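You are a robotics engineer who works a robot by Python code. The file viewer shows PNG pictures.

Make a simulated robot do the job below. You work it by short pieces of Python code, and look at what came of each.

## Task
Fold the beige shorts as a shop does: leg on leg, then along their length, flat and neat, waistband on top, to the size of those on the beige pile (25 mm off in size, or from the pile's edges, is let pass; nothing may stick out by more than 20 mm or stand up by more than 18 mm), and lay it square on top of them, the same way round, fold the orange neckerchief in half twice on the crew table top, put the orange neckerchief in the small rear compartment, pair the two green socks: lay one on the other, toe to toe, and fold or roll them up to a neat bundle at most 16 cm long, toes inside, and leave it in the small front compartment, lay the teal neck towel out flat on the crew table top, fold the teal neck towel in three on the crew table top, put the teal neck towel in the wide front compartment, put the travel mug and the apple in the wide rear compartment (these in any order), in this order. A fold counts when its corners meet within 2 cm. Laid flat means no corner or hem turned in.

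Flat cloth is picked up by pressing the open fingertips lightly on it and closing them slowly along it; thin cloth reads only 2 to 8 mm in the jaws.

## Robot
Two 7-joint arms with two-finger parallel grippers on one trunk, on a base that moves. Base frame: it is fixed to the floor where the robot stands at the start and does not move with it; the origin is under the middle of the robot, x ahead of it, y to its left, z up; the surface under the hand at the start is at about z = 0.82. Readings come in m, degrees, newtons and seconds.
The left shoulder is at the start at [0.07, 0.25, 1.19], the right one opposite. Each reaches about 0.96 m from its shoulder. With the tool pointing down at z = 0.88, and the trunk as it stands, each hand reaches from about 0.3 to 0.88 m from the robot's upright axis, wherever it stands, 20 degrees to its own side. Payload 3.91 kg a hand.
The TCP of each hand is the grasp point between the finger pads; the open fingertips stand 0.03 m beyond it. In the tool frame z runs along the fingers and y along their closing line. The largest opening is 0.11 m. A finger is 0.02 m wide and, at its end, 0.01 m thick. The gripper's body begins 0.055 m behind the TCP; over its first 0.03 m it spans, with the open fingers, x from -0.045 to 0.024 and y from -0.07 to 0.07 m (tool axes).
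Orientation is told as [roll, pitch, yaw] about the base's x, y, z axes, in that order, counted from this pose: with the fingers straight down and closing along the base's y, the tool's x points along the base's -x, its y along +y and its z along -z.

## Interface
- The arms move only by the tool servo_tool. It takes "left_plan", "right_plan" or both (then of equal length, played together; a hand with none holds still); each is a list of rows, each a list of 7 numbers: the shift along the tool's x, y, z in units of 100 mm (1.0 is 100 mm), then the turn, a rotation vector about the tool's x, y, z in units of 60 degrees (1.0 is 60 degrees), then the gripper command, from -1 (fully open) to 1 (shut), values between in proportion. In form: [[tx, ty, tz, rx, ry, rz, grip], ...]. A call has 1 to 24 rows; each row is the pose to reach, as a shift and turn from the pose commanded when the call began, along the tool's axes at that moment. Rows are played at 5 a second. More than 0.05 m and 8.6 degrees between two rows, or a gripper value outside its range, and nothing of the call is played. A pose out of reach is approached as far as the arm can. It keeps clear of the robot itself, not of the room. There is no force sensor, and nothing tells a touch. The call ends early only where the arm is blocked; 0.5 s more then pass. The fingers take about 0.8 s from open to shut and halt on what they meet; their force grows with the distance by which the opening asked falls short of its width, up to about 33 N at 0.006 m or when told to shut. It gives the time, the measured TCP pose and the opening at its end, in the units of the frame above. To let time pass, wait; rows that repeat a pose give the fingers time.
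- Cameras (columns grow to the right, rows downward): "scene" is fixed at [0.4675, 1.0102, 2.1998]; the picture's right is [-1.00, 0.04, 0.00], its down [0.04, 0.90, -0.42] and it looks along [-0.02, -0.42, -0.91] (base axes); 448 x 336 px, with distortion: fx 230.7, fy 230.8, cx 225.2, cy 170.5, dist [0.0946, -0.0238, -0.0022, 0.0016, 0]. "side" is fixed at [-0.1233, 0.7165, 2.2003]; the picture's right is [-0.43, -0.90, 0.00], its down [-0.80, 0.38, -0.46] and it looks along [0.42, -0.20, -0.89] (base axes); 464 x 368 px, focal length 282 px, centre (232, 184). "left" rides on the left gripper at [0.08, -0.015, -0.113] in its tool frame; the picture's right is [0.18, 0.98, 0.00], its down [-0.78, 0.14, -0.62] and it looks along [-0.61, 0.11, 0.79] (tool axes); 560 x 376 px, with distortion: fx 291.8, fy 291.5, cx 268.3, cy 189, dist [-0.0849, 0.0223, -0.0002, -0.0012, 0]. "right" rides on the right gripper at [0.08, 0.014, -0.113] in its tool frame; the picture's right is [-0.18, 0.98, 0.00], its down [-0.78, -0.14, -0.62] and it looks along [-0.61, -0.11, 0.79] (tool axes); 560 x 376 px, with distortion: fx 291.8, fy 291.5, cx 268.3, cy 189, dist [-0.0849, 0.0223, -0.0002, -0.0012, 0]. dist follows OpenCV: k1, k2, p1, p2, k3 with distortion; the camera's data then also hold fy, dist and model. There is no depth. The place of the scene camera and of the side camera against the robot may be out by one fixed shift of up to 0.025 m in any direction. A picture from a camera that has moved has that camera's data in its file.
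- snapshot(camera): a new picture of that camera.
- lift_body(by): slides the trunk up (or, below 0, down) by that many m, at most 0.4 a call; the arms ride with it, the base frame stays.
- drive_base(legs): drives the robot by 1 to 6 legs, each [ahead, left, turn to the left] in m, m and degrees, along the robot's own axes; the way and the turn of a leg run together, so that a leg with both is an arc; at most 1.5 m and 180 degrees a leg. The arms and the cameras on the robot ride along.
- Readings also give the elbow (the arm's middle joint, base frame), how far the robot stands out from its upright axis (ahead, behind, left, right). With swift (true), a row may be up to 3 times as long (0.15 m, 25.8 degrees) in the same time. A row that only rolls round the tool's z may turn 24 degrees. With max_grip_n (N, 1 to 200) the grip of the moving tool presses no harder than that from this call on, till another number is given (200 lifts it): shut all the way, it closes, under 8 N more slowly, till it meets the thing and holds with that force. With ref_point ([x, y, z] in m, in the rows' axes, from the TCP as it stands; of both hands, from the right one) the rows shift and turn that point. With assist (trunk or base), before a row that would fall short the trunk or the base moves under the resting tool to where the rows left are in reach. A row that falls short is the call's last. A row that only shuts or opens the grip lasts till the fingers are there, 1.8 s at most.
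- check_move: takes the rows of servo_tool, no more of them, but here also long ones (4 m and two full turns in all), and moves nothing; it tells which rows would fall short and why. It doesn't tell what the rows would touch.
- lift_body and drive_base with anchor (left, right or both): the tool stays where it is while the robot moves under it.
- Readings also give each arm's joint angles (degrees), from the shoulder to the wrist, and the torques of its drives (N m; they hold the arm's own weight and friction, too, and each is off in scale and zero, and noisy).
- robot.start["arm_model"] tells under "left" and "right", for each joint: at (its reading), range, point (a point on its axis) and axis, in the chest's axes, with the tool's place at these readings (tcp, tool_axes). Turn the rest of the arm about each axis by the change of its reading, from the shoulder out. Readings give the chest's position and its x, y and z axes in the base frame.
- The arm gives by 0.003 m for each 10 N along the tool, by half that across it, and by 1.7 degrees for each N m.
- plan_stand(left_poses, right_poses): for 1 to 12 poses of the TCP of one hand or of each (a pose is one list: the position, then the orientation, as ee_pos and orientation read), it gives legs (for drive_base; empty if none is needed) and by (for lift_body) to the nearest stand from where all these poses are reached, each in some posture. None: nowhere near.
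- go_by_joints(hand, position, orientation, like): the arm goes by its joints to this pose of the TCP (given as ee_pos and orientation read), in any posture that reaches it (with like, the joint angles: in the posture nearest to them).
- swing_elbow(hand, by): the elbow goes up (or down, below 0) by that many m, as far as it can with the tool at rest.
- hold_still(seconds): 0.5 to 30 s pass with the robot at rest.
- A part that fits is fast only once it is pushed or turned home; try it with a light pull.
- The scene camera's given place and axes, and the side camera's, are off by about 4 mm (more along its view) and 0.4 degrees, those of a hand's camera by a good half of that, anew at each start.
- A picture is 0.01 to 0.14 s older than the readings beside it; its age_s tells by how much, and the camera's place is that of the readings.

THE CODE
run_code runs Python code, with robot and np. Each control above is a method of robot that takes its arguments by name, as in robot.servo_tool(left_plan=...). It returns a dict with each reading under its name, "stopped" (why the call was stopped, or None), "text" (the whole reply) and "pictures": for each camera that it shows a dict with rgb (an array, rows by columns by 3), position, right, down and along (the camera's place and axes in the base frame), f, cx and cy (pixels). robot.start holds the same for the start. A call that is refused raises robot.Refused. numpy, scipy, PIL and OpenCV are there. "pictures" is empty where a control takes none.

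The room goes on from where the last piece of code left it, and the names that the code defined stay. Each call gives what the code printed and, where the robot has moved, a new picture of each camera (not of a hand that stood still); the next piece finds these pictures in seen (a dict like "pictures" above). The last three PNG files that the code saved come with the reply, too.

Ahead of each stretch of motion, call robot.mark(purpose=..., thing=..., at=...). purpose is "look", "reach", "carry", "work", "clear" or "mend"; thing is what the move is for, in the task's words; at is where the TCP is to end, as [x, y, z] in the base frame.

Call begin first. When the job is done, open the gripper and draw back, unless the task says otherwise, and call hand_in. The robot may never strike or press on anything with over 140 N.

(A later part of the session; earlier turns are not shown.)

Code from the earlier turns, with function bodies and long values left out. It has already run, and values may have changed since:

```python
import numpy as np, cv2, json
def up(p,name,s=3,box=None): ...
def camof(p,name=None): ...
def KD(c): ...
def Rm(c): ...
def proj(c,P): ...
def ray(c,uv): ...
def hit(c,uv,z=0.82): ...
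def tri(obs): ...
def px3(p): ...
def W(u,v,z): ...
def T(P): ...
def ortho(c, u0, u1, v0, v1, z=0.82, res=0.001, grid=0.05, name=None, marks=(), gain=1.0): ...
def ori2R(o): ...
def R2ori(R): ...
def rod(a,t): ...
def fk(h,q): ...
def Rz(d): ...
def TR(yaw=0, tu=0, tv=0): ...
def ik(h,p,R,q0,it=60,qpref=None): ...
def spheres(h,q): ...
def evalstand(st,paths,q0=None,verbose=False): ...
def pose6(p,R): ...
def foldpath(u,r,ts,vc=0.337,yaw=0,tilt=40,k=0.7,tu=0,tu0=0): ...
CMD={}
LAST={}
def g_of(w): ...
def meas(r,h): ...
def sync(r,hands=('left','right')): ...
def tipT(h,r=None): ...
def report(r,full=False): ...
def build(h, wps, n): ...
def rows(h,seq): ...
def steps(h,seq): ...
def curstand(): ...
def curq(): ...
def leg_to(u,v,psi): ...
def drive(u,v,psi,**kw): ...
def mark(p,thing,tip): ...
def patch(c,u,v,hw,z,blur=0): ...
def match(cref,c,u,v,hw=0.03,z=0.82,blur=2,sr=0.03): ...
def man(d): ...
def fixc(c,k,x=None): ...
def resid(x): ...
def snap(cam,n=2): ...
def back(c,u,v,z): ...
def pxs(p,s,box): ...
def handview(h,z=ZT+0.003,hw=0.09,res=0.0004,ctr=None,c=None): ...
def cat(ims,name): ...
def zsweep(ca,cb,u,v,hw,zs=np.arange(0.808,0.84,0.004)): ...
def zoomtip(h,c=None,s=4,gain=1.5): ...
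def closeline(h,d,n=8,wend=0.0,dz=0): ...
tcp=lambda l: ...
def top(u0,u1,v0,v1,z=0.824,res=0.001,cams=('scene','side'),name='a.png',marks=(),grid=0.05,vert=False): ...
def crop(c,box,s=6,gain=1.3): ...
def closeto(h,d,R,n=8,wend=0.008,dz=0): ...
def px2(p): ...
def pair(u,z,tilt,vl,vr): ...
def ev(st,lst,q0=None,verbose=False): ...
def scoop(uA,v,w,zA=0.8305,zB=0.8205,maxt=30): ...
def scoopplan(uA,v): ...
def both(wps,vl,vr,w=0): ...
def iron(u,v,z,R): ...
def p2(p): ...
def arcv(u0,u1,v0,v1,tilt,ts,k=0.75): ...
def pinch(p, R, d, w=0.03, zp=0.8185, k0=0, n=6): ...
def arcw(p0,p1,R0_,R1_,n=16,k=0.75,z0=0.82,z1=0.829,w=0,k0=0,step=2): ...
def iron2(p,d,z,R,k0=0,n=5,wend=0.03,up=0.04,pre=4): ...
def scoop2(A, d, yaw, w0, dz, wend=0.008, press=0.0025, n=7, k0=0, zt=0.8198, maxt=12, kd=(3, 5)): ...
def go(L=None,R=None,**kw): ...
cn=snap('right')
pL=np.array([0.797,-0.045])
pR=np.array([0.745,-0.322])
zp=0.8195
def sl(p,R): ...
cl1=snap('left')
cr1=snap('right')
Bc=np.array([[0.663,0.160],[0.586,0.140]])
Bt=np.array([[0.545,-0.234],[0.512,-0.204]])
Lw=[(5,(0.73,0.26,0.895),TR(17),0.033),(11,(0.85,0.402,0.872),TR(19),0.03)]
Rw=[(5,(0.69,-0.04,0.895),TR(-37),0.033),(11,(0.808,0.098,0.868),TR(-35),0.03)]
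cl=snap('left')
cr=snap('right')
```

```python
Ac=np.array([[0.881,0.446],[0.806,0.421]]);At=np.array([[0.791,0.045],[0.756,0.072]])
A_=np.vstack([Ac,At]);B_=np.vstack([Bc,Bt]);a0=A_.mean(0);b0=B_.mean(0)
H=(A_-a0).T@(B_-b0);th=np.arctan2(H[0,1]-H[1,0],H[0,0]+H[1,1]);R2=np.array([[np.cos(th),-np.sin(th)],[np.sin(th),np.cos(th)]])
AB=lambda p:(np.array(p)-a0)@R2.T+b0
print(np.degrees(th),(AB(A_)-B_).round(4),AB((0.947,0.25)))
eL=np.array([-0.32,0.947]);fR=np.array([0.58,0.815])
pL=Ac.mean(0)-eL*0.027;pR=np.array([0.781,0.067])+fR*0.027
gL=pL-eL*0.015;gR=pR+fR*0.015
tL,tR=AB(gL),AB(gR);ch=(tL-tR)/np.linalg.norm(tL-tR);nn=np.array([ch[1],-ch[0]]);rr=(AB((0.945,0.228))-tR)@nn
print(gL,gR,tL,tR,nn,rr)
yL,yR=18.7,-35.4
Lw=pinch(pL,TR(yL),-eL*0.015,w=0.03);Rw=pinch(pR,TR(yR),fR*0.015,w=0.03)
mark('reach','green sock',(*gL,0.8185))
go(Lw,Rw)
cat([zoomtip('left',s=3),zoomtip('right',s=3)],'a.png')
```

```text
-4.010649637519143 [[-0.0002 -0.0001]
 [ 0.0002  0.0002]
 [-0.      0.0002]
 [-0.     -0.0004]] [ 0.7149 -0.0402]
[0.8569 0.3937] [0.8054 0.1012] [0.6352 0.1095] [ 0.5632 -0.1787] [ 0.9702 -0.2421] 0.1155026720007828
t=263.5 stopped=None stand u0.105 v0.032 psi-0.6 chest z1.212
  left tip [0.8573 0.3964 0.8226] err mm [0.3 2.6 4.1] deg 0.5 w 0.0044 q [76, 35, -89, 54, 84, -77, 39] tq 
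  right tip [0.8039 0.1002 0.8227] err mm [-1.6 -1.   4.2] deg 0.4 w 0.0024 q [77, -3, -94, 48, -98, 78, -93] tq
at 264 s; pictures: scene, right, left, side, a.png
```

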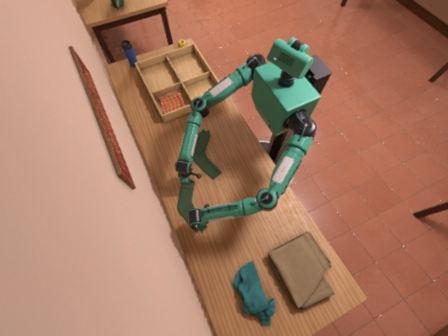

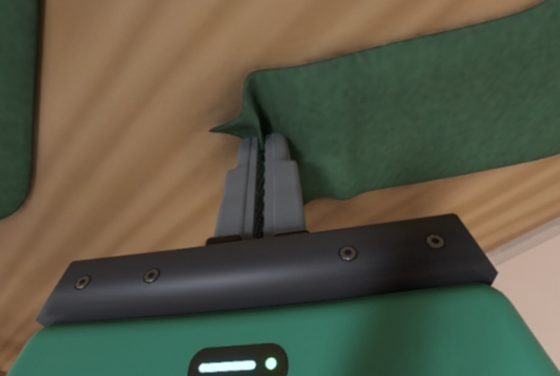

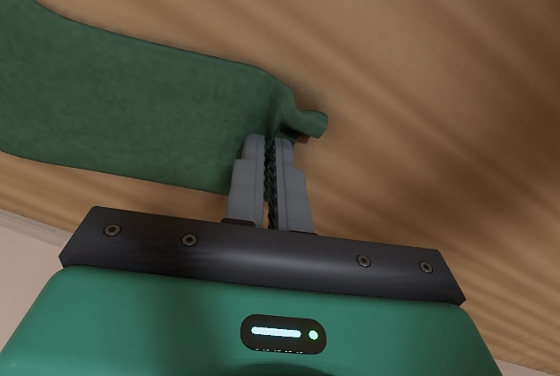

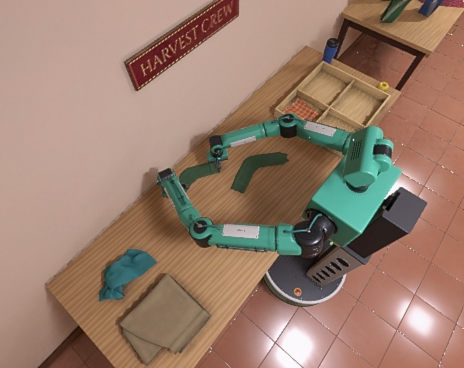

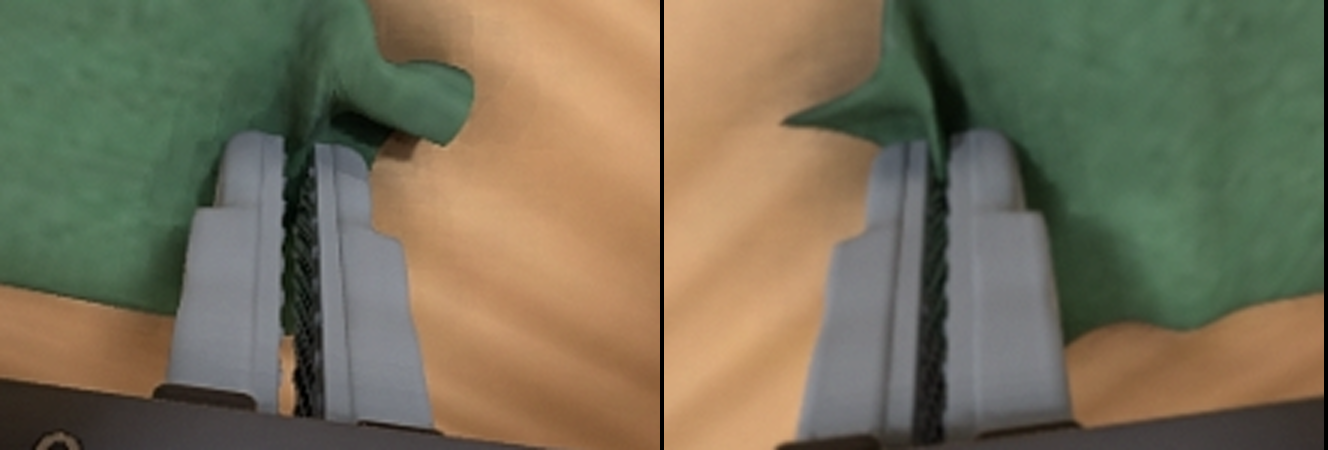

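```python
dy=np.degrees(th)
def car(g,t,y):
    e=t+nn*(rr+0.012)
    return [(3,(*(g+[0.008,0]),0.86),TR(y),0),(7,(*(g+[0.02,-0.02]),0.945),TR(y),0),(13,(*(0.45*g+0.55*e),0.975),TR(y+dy/2),0),(20,(*e,0.962),TR(y+dy),0),(22,None,None,0)]
Lw=car(gL,tL,yL);Rw=car(gR,tR,yR)
go(Lw,Rw,dry=True)
mark('carry','green sock',(*(tL+nn*(rr+0.012)),0.962))
go(Lw,Rw)
top(0.45,0.95,-0.35,0.3,z=0.823,res=0.001,name='a.png')
```

```text
steps {'left': [0.036, 0.44], 'right': [0.037, 0.44]} n 22
model err,arm gap,chest gap,margin [0.0, 0.162, 0.26, 17.0]
every row is in reach
t=268.8 stopped=None stand u0.105 v0.032 psi-0.6 chest z1.213
  left tip [0.7592 0.0806 0.9615] err mm [ 0.3  1.9 -0.5] deg 0.3 w 0.0039 q [86, 20, -88, 81, 86, -90, 76] tq 
  right tip [ 0.6861 -0.2135  0.9612] err mm [-1.1 -4.  -0.8] deg 0.5 w 0.0024 q [86, 49, -89, 104, -93, 88, -86] tq
at 269 s; pictures: scene, right, left, side, a.png
```

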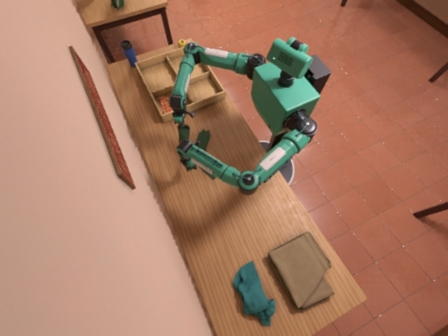

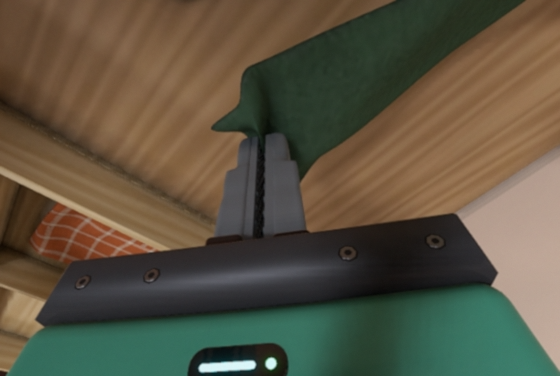

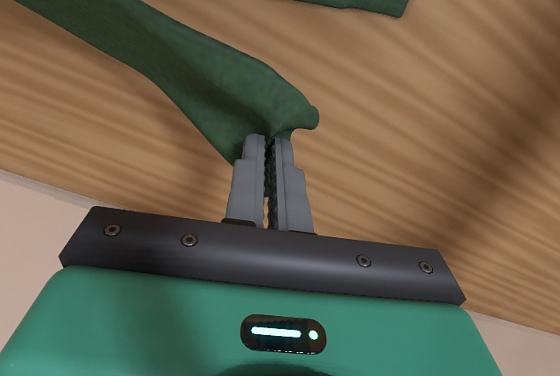

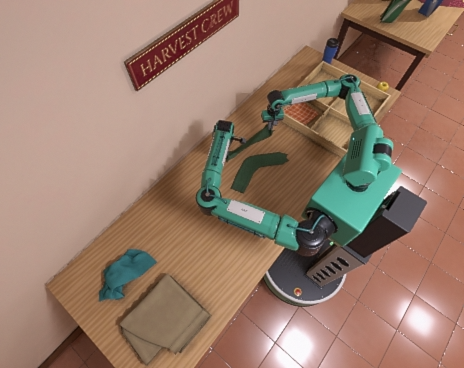

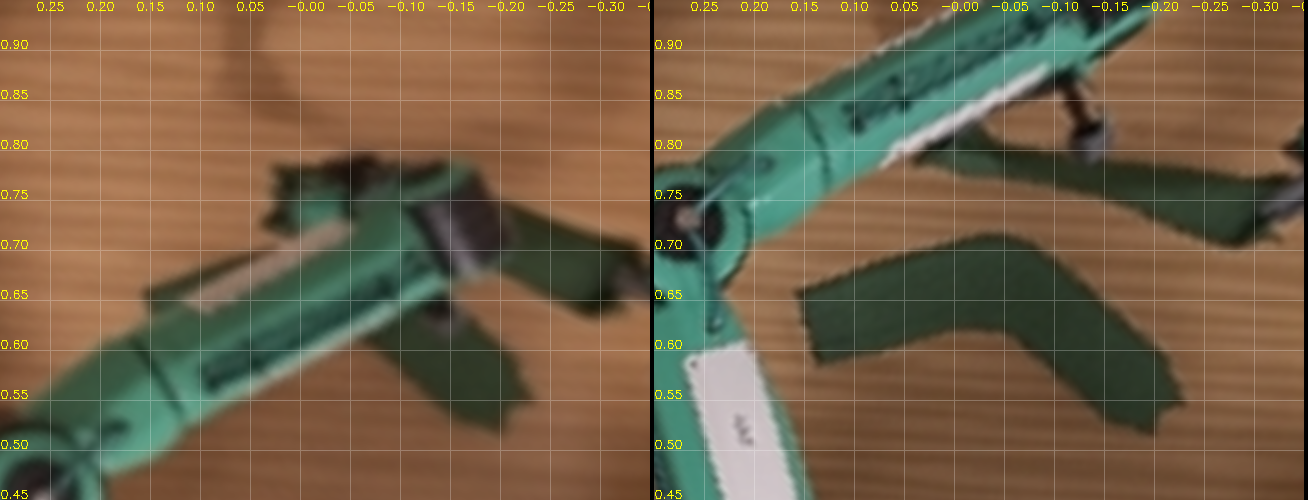

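```python
def lay(t,y):
    R=TR(y+dy);o=[]
    for k,off,h in((3,rr+0.008,0.112),(6,0.098,0.078),(9,0.068,0.054),(12,0.035,0.03),(15,0.005,0.012),(17,0.0,0.0055)):
        o.append((k,(*(t+nn*off),0.8198+h),R,0))
    return o+[(18,None,None,0)]
mark('carry','green sock',(*tL,0.8253))
go(lay(tL,yL),lay(tR,yR))
cl=snap('left');cr=snap('right')
top(0.45,0.80,-0.3,0.25,z=0.824,res=0.0008,name='a.png')
cat([ortho(cl,0.53,0.80,-0.08,0.24,z=0.824,res=0.0004,grid=0.02),ortho(cr,0.49,0.76,-0.28,0.02,z=0.824,res=0.0004,grid=0.02)],'b.png')
```

```text
t=273.2 stopped=None stand u0.105 v0.032 psi-0.6 chest z1.212
  left tip [0.6361 0.1097 0.8251] err mm [ 0.9  0.2 -0.2] deg 0.2 w 0.0039 q [75, 29, -96, 103, 74, -80, 91] tq 
  right tip [ 0.5623 -0.1816  0.824 ] err mm [-1.2 -3.  -1.3] deg 0.4 w 0.0024 q [73, 51, -98, 120, -110, 77, -69] tq
at 273 s; pictures: scene, right, left, side, a.png, b.png
```

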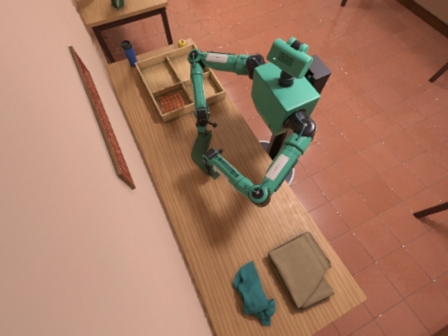

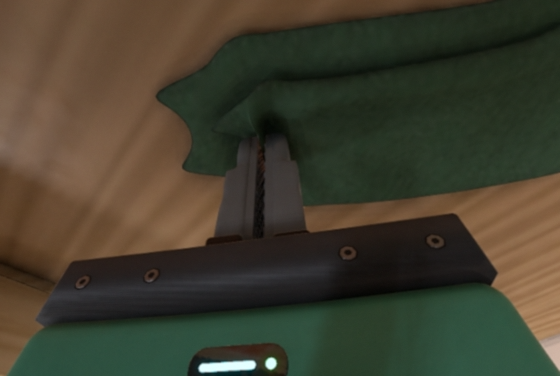

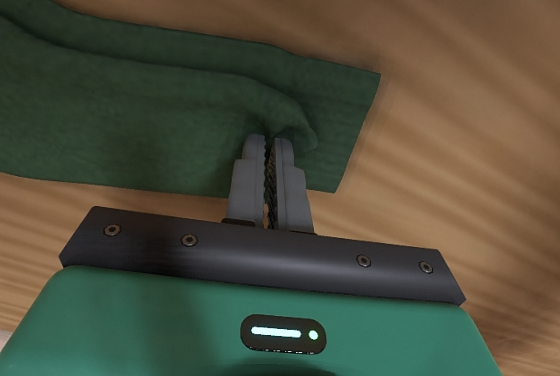

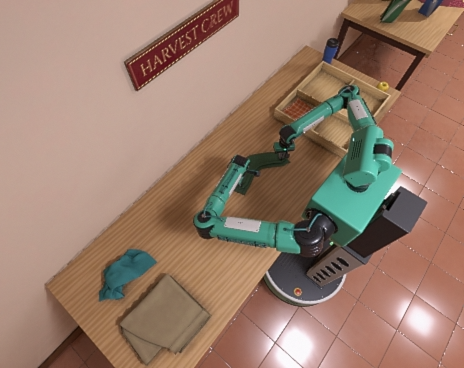

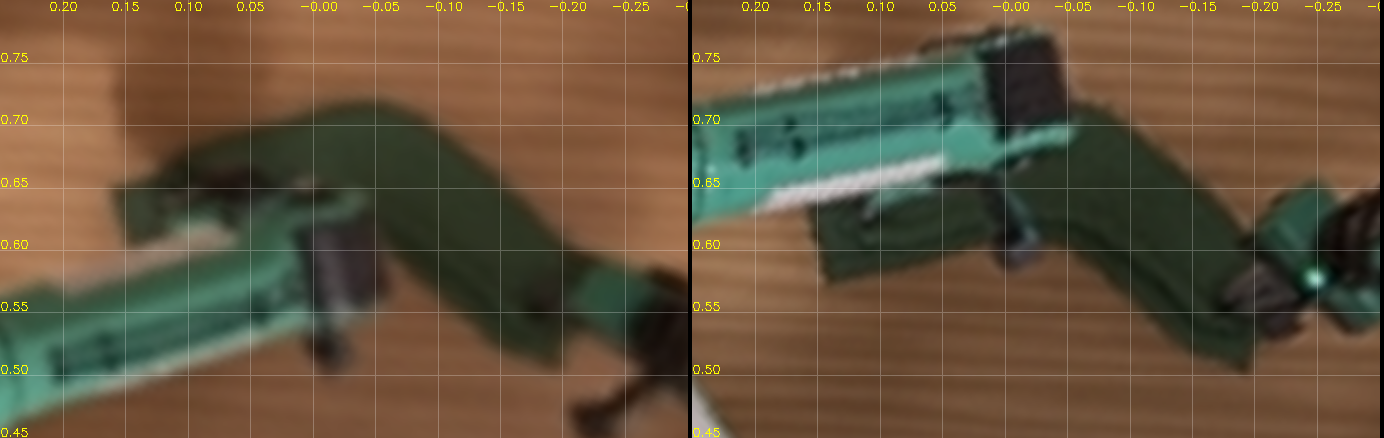

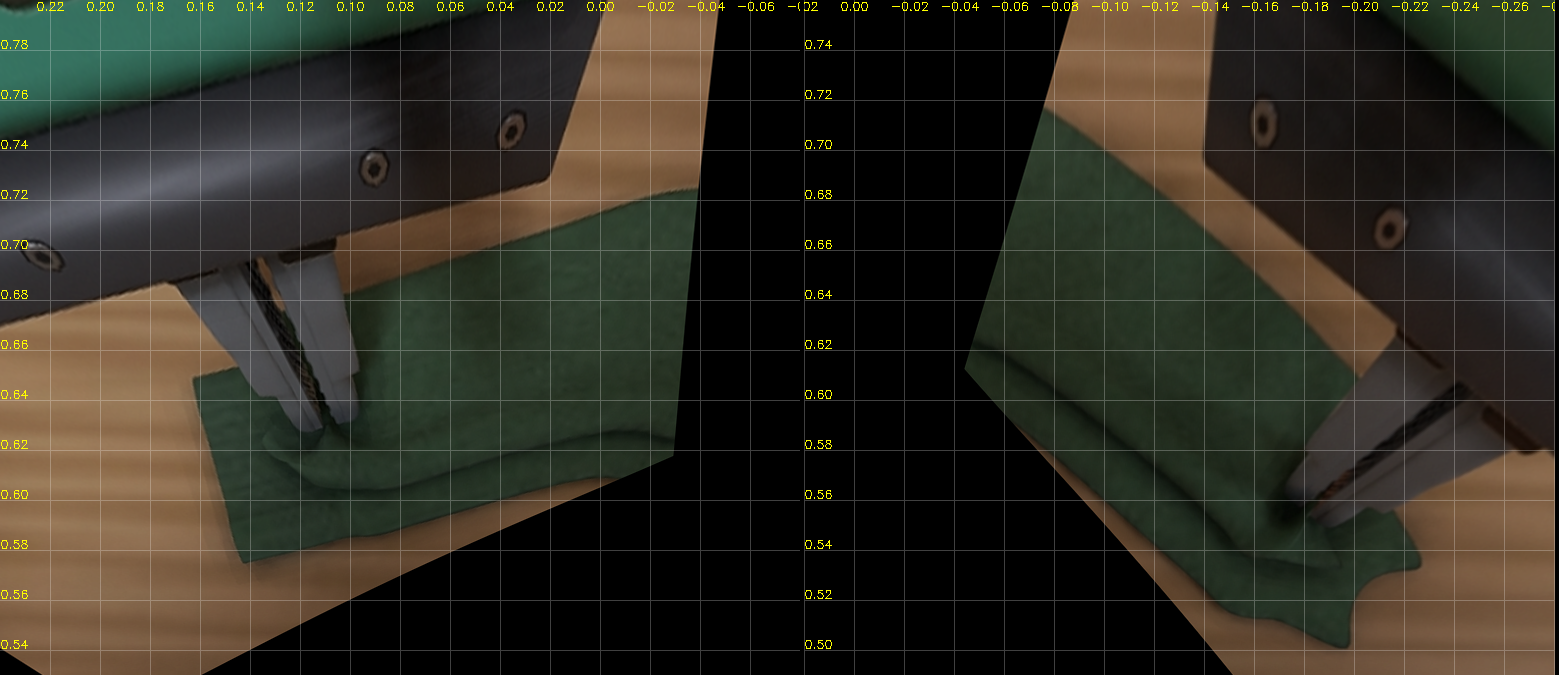

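```python
tL0,tR0=tL.copy(),tR.copy()
tL=tL0+[-0.013,0.003];tR=tR0+[-0.0105,0.009]
def relay(t0,t,y):
    R=TR(y+dy)
    o=[(3,(*(t0+nn*0.02),0.8198+0.035),R,0),(6,(*(t0+nn*0.065),0.8198+0.08),R,0),(9,(*(t0+nn*0.098),0.8198+0.125),R,0),(12,(*(t+nn*(rr-0.006)),0.8198+0.138),R,0),(14,(*(t+nn*(rr-0.006)),0.8198+0.13),R,0)]
    for k,off,h in((16,rr-0.007,0.108),(19,0.086,0.074),(22,0.058,0.05),(25,0.028,0.028),(28,0.003,0.012),(30,0.0,0.0055)):
        o.append((k,(*(t+nn*off),0.8198+h),R,0))
    return o+[(31,None,None,0)]
mark('mend','green sock',(*tL,0.8253))
go(relay(tL0,tL,yL),relay(tR0,tR,yR))
cl=snap('left');cr=snap('right')
cat([ortho(cl,0.53,0.80,-0.08,0.24,z=0.824,res=0.0004,grid=0.02,gain=1.5),ortho(cr,0.49,0.76,-0.28,0.02,z=0.824,res=0.0004,grid=0.02,gain=1.5)],'b.png')
```

```text
t=280.6 stopped=None stand u0.105 v0.032 psi-0.6 chest z1.214
  left tip [0.6248 0.1137 0.8267] err mm [2.5 1.2 1.4] deg 0.3 w 0.0039 q [74, 30, -96, 104, 73, -81, 92] tq 
  right tip [ 0.5531 -0.1715  0.8258] err mm [ 0.2 -1.9  0.5] deg 0.4 w 0.0024 q [72, 50, -97, 122, -112, 78, -67] tq
at 281 s; pictures: scene, right, left, side, b.png
```

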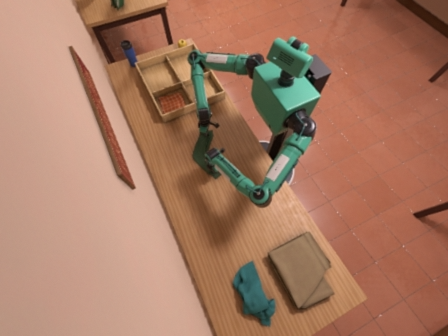

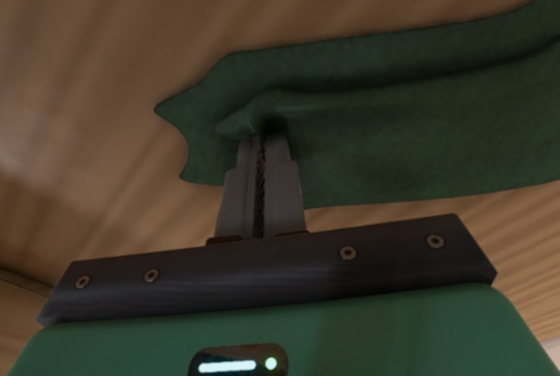

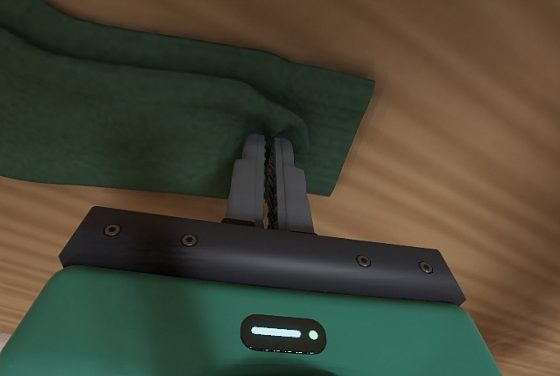

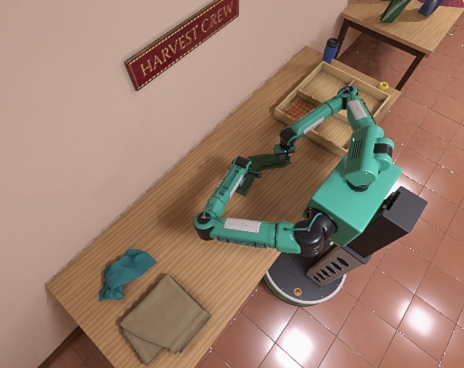

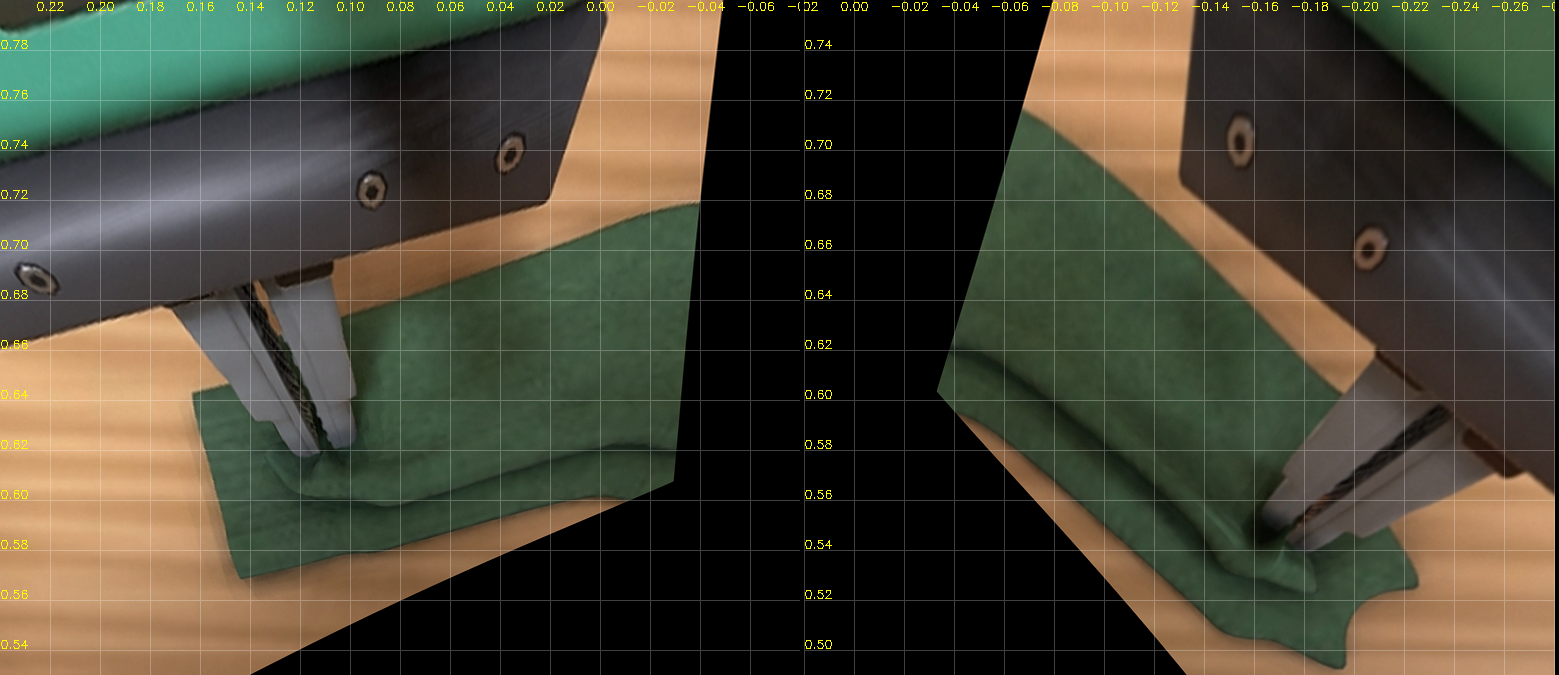

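```python
tL0,tR0=tL.copy(),tR.copy()
tL=tL0-nn*0.0165+ch*0.001;tR=tR0-nn*0.0175-ch*0.004
def relay(t0,t,y):
    R=TR(y+dy);z=0.8198
    o=[(3,(*(t0+nn*0.009),z+0.04),R,0),(6,(*(t0+nn*0.034),z+0.082),R,0),(9,(*(t0+nn*0.046),z+0.112),R,0),(12,(*(t+nn*0.050),z+0.112),R,0)]
    for k,off,h in((14,0.048,0.098),(17,0.028,0.076),(20,0.012,0.05),(23,0.002,0.022),(25,0.0,0.0055)):
        o.append((k,(*(t+nn*off),z+h),R,0))
    return o+[(26,None,None,0)]
mark('mend','green sock',(*tL,0.8253))
go(relay(tL0,tL,yL),relay(tR0,tR,yR))
cl=snap('left');cr=snap('right')
cat([ortho(cl,0.53,0.80,-0.08,0.24,z=0.824,res=0.0004,grid=0.02,gain=1.5),ortho(cr,0.47,0.74,-0.28,0.02,z=0.824,res=0.0004,grid=0.02,gain=1.5)],'b.png')
```

```text
t=287.4 stopped=None stand u0.105 v0.032 psi-0.6 chest z1.214
  left tip [0.6081 0.1185 0.8259] err mm [1.7 1.  0.6] deg 0.2 w 0.0026 q [74, 31, -96, 108, 72, -81, 94] tq 
  right tip [ 0.5347 -0.1713  0.8245] err mm [-0.3 -1.9 -0.8] deg 0.4 w 0.0024 q [72, 51, -98, 124, -113, 78, -65] tq
at 287 s; pictures: scene, right, left, side, b.png
```

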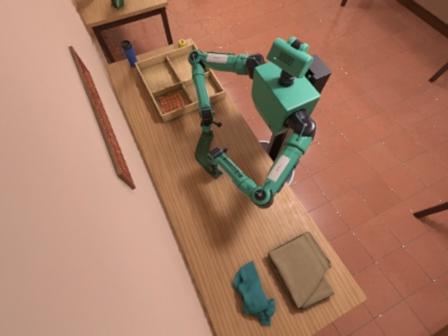

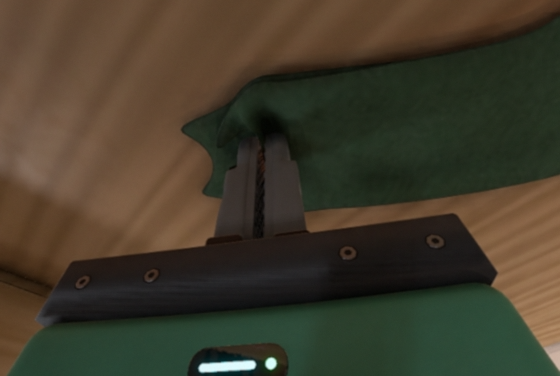

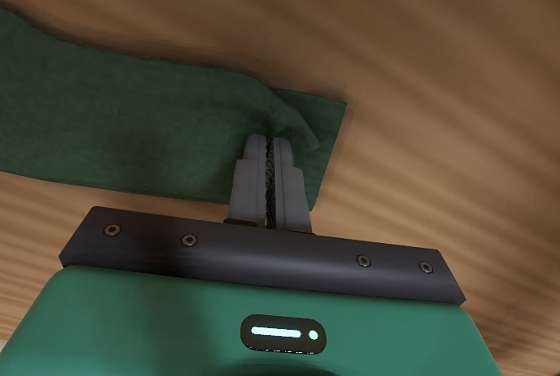

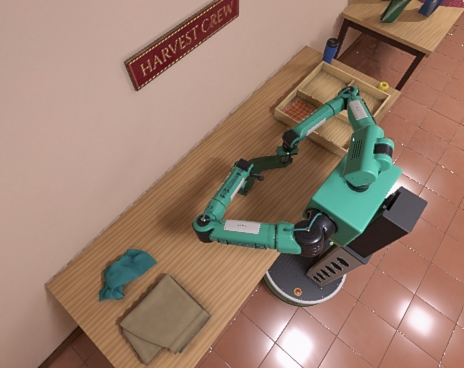

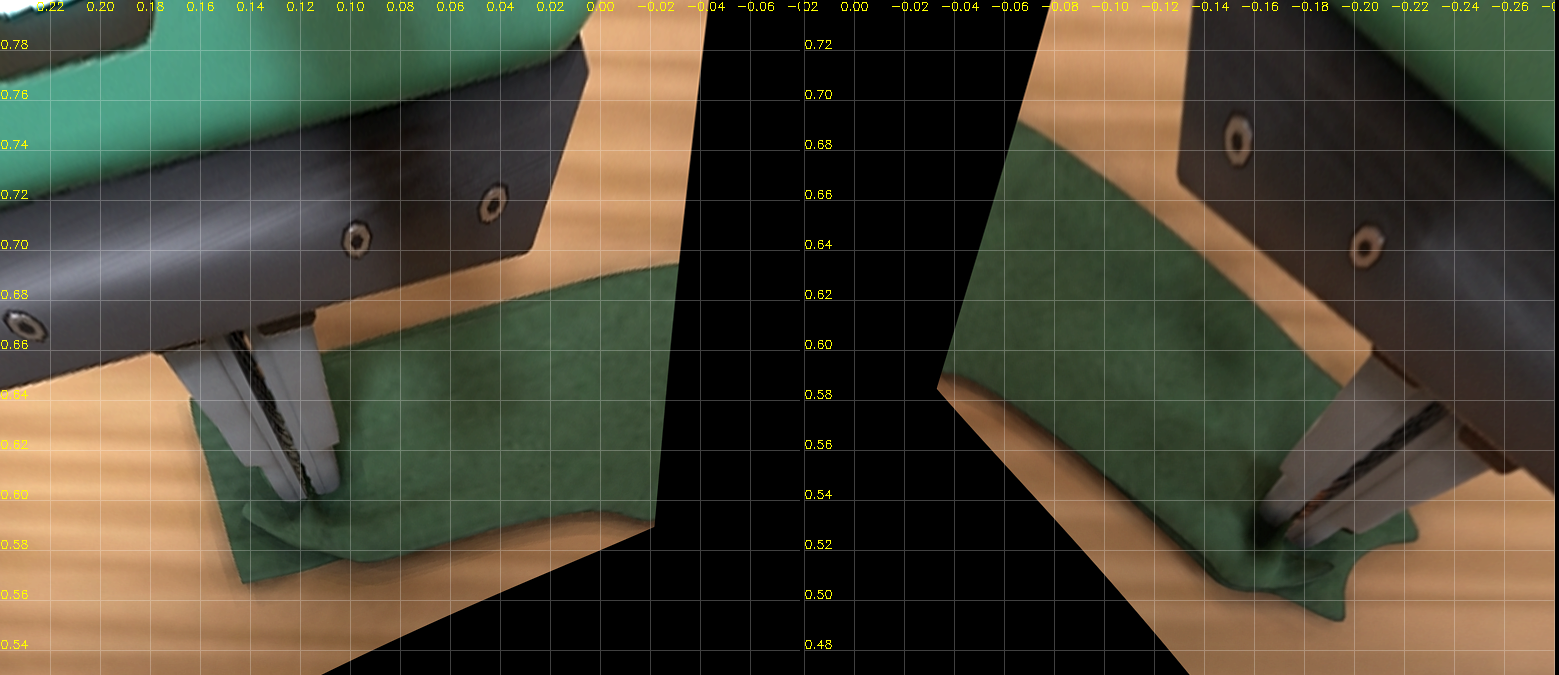

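```python
e2=R2@eL;f2=R2@fR
def rel(t,d,y,wend=0.036):
    R=TR(y+dy);z=0.8225
    o=[(1,(*t,z),R,0)]+[(1+i,(*(t+d*wend/2*i/6),z),R,wend*i/6) for i in range(1,7)]
    e=t+d*wend/2
    return o+[(9,None,None,None),(13,(*e,0.875),R,wend)]
mark('clear','green sock',(*(tR-f2*0.018),0.875))
go(rel(tL,e2,yL),rel(tR,-f2,yR))
cl=snap('left');cr=snap('right')
cat([ortho(cl,0.53,0.80,-0.08,0.24,z=0.825,res=0.0004,grid=0.02,gain=1.5),ortho(cr,0.47,0.74,-0.28,0.02,z=0.825,res=0.0004,grid=0.02,gain=1.5)],'b.png')
```

```text
t=290.6 stopped=None stand u0.105 v0.032 psi-0.6 chest z1.214
  left tip [0.6037 0.1359 0.8748] err mm [ 1.7  1.1 -0.2] deg 0.3 w 0.0362 q [77, 35, -93, 112, 76, -84, 94] tq 
  right tip [ 0.5227 -0.1861  0.8745] err mm [-0.8 -2.9 -0.5] deg 0.4 w 0.0359 q [75, 55, -95, 130, -108, 82, -65] tq
at 291 s; pictures: scene, right, left, side, b.png
```

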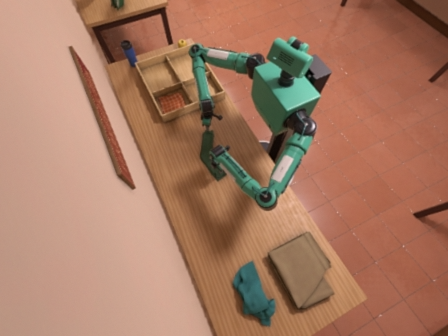

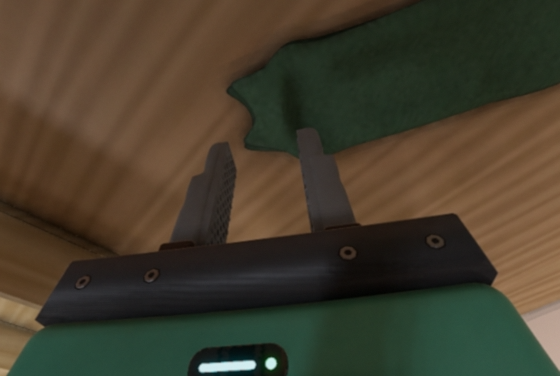

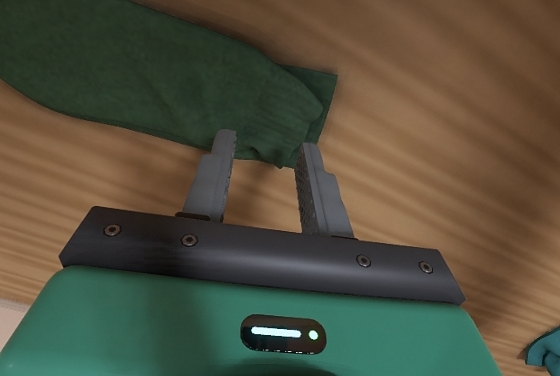

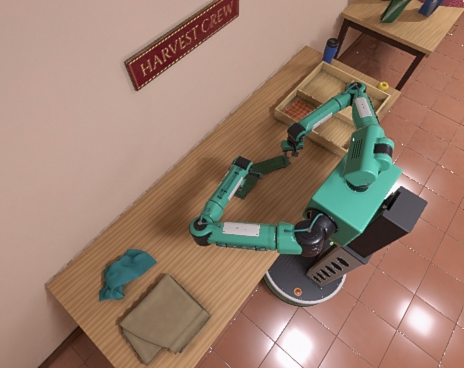

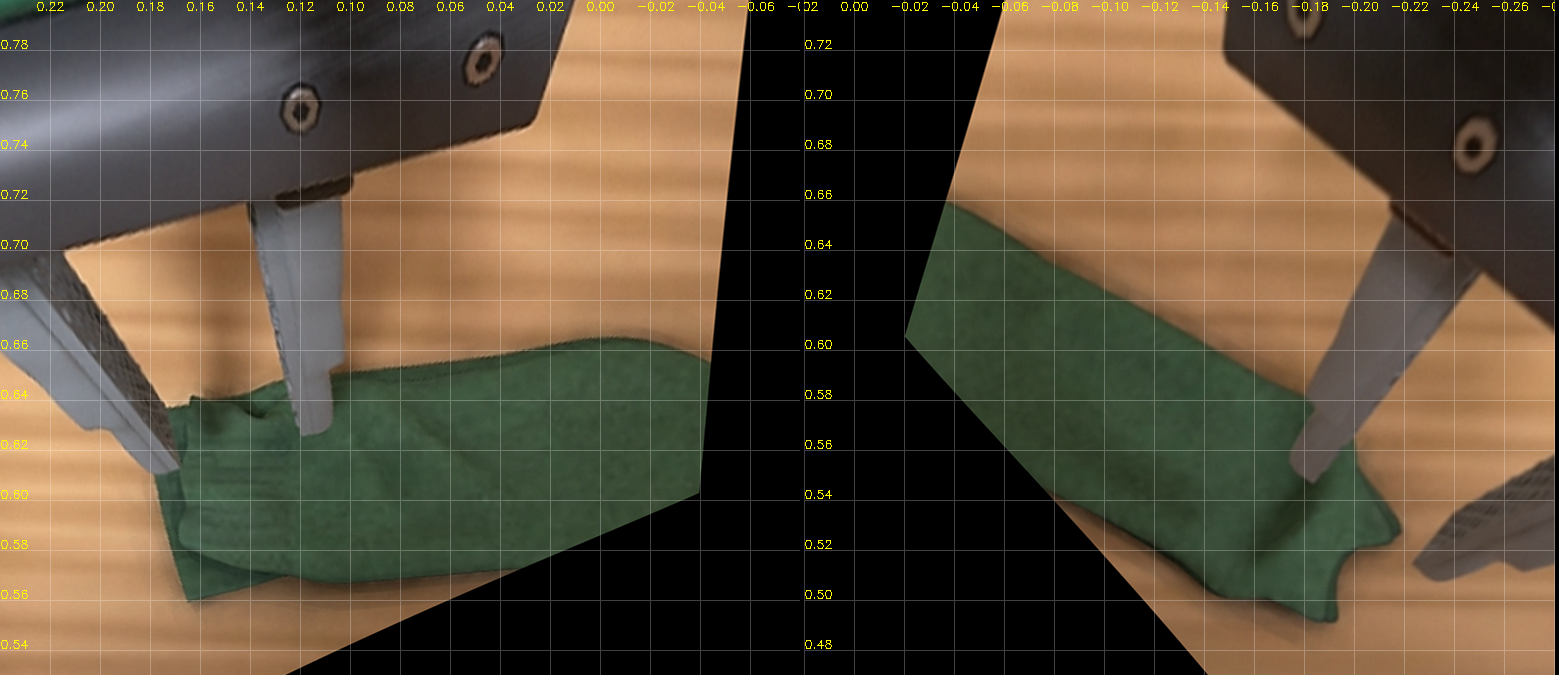

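```python
top(0.45,0.75,-0.28,0.25,z=0.825,res=0.0007,name='a.png')
cat([crop(cl,(150,20,370,190),4,1.8),crop(cr,(200,10,420,180),4,2.2)],'b.png')
```

```text
at 291 s; pictures: a.png, b.png
```

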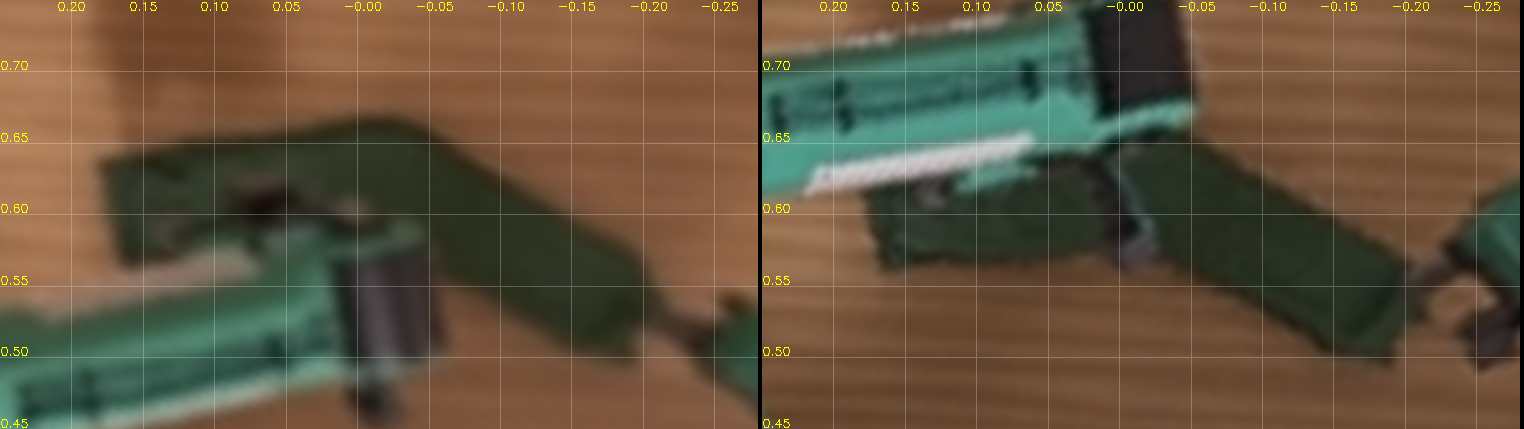

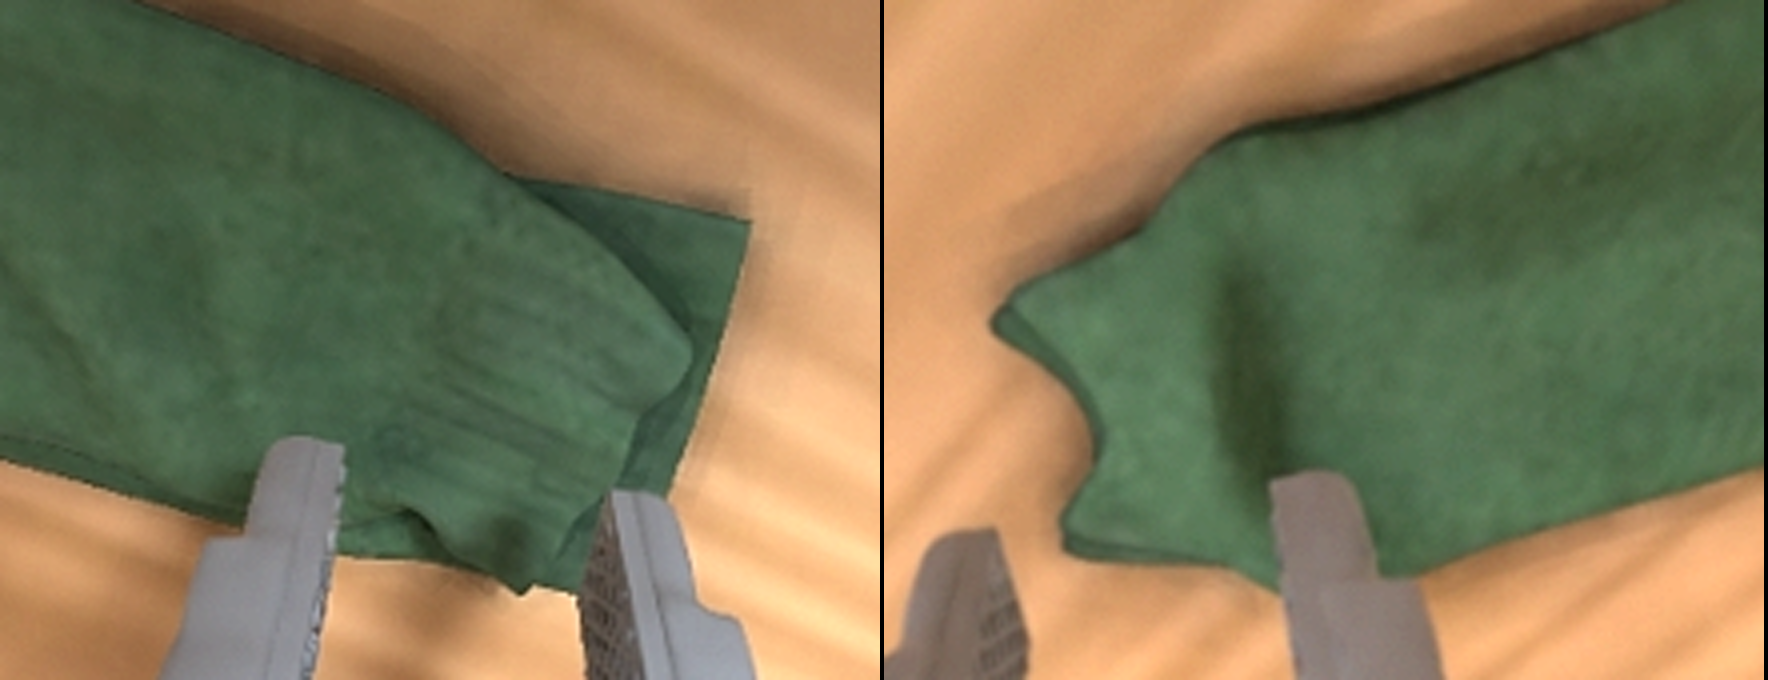

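```python
fa=np.array([0.51,0.86]);fa/=np.linalg.norm(fa);notch=np.array([0.517,-0.197])
A0=notch+fa*0.041+[0.0005,0.002]
Rw=scoop2(A0,-fa,-30.7,0.056,0.0055,wend=0.010,press=0.0028,n=8,kd=(4,6))
Lw=[(5,(0.605,0.23,0.92),TR(12),0.036),(13,(0.60,0.42,0.96),TR(0),0.036)]
go(Lw,Rw,dry=True)
mark('reach','green socks',(*A0,0.822))
go(Lw,Rw)
cr=snap('right');cat([crop(cr,(150,10,420,200),4,2.2)],'b.png')
```

```text
steps {'left': [0.032, 2.072], 'right': [0.014, 3.457]} n 16
model err,arm gap,chest gap,margin [0.0, 0.206, 0.173, 16.0]
every row is in reach
t=295.4 stopped=None stand u0.105 v0.032 psi-0.6 chest z1.213
  left tip [0.6012 0.4215 0.9594] err mm [ 1.1  1.5 -0.6] deg 0.3 w 0.0362 q [85, 73, -89, 116, 87, -87, 44] tq 
  right tip [ 0.5358 -0.1634  0.8233] err mm [-0.3  0.3  1.8] deg 0.6 w 0.0053 q [69, 58, -98, 127, -118, 65, -75] tq
at 295 s; pictures: scene, right, left, side, b.png
```

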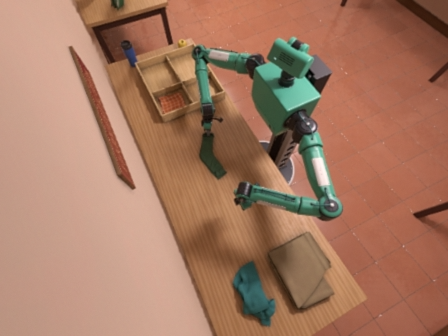

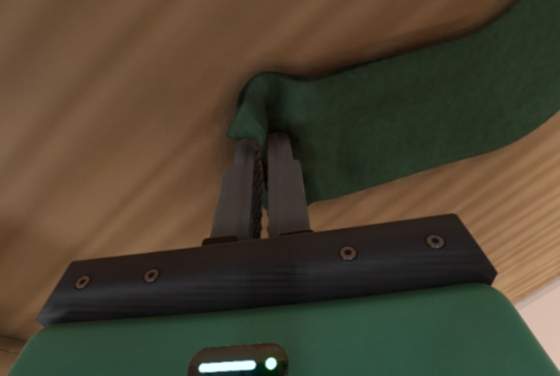

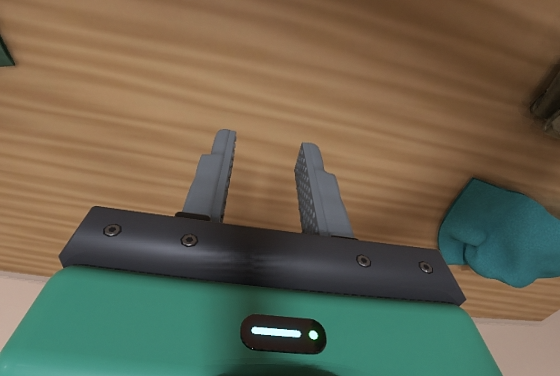

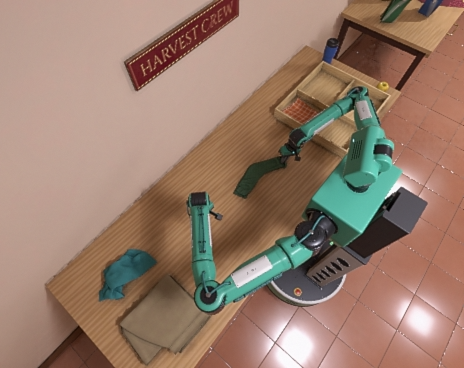

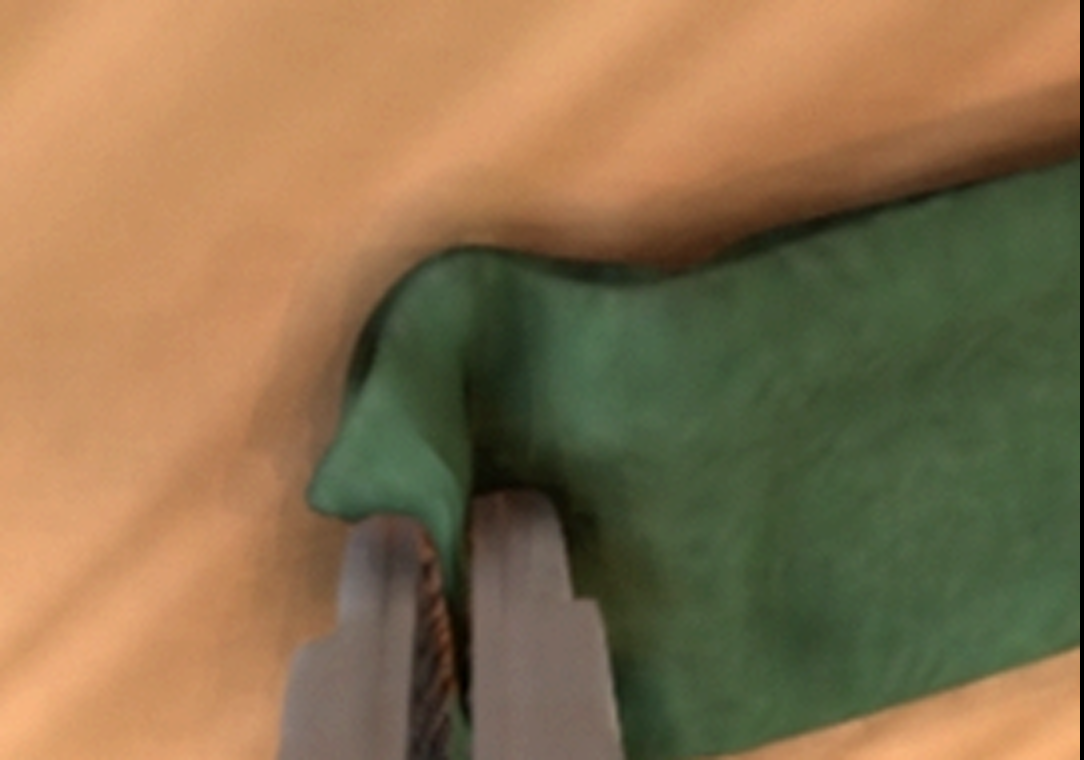

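```python
p0=tipT('right',LAST)[:2];p1=np.array([0.607,0.084])
Rw=arcw(p0,p1,CMD['right'][1],TR(-2,0,-25),n=20,k=0.72,z0=0.824,z1=0.836)+[(21,None,None,0)]
go(None,Rw,dry=True)
mark('work','green socks',(*p1,0.836))
go(None,Rw)
cr=snap('right');cat([ortho(cr,0.50,0.72,-0.10,0.22,z=0.829,res=0.0004,grid=0.02,gain=1.5)],'b.png')
top(0.45,0.75,-0.15,0.25,z=0.828,res=0.0006,name='a.png')
```

```text
steps {'right': [0.024, 3.739]} n 21
model err,arm gap,chest gap,margin [0.0, 0.119, 0.177, 16.0]
every row is in reach
t=300.7 stopped=None stand u0.105 v0.032 psi-0.6 chest z1.209
  left tip [0.601  0.4217 0.9594] err mm [ 1.   1.6 -0.6] deg 0.3 w 0.0362 q [86, 73, -89, 116, 87, -88, 44] tq 
  right tip [0.6058 0.0823 0.8359] err mm [-1.3 -1.7 -0.1] deg 0.2 w 0.005 q [81, -3, -105, 83, -99, 99, -90] tq
at 301 s; pictures: scene, right, side, b.png, a.png
```

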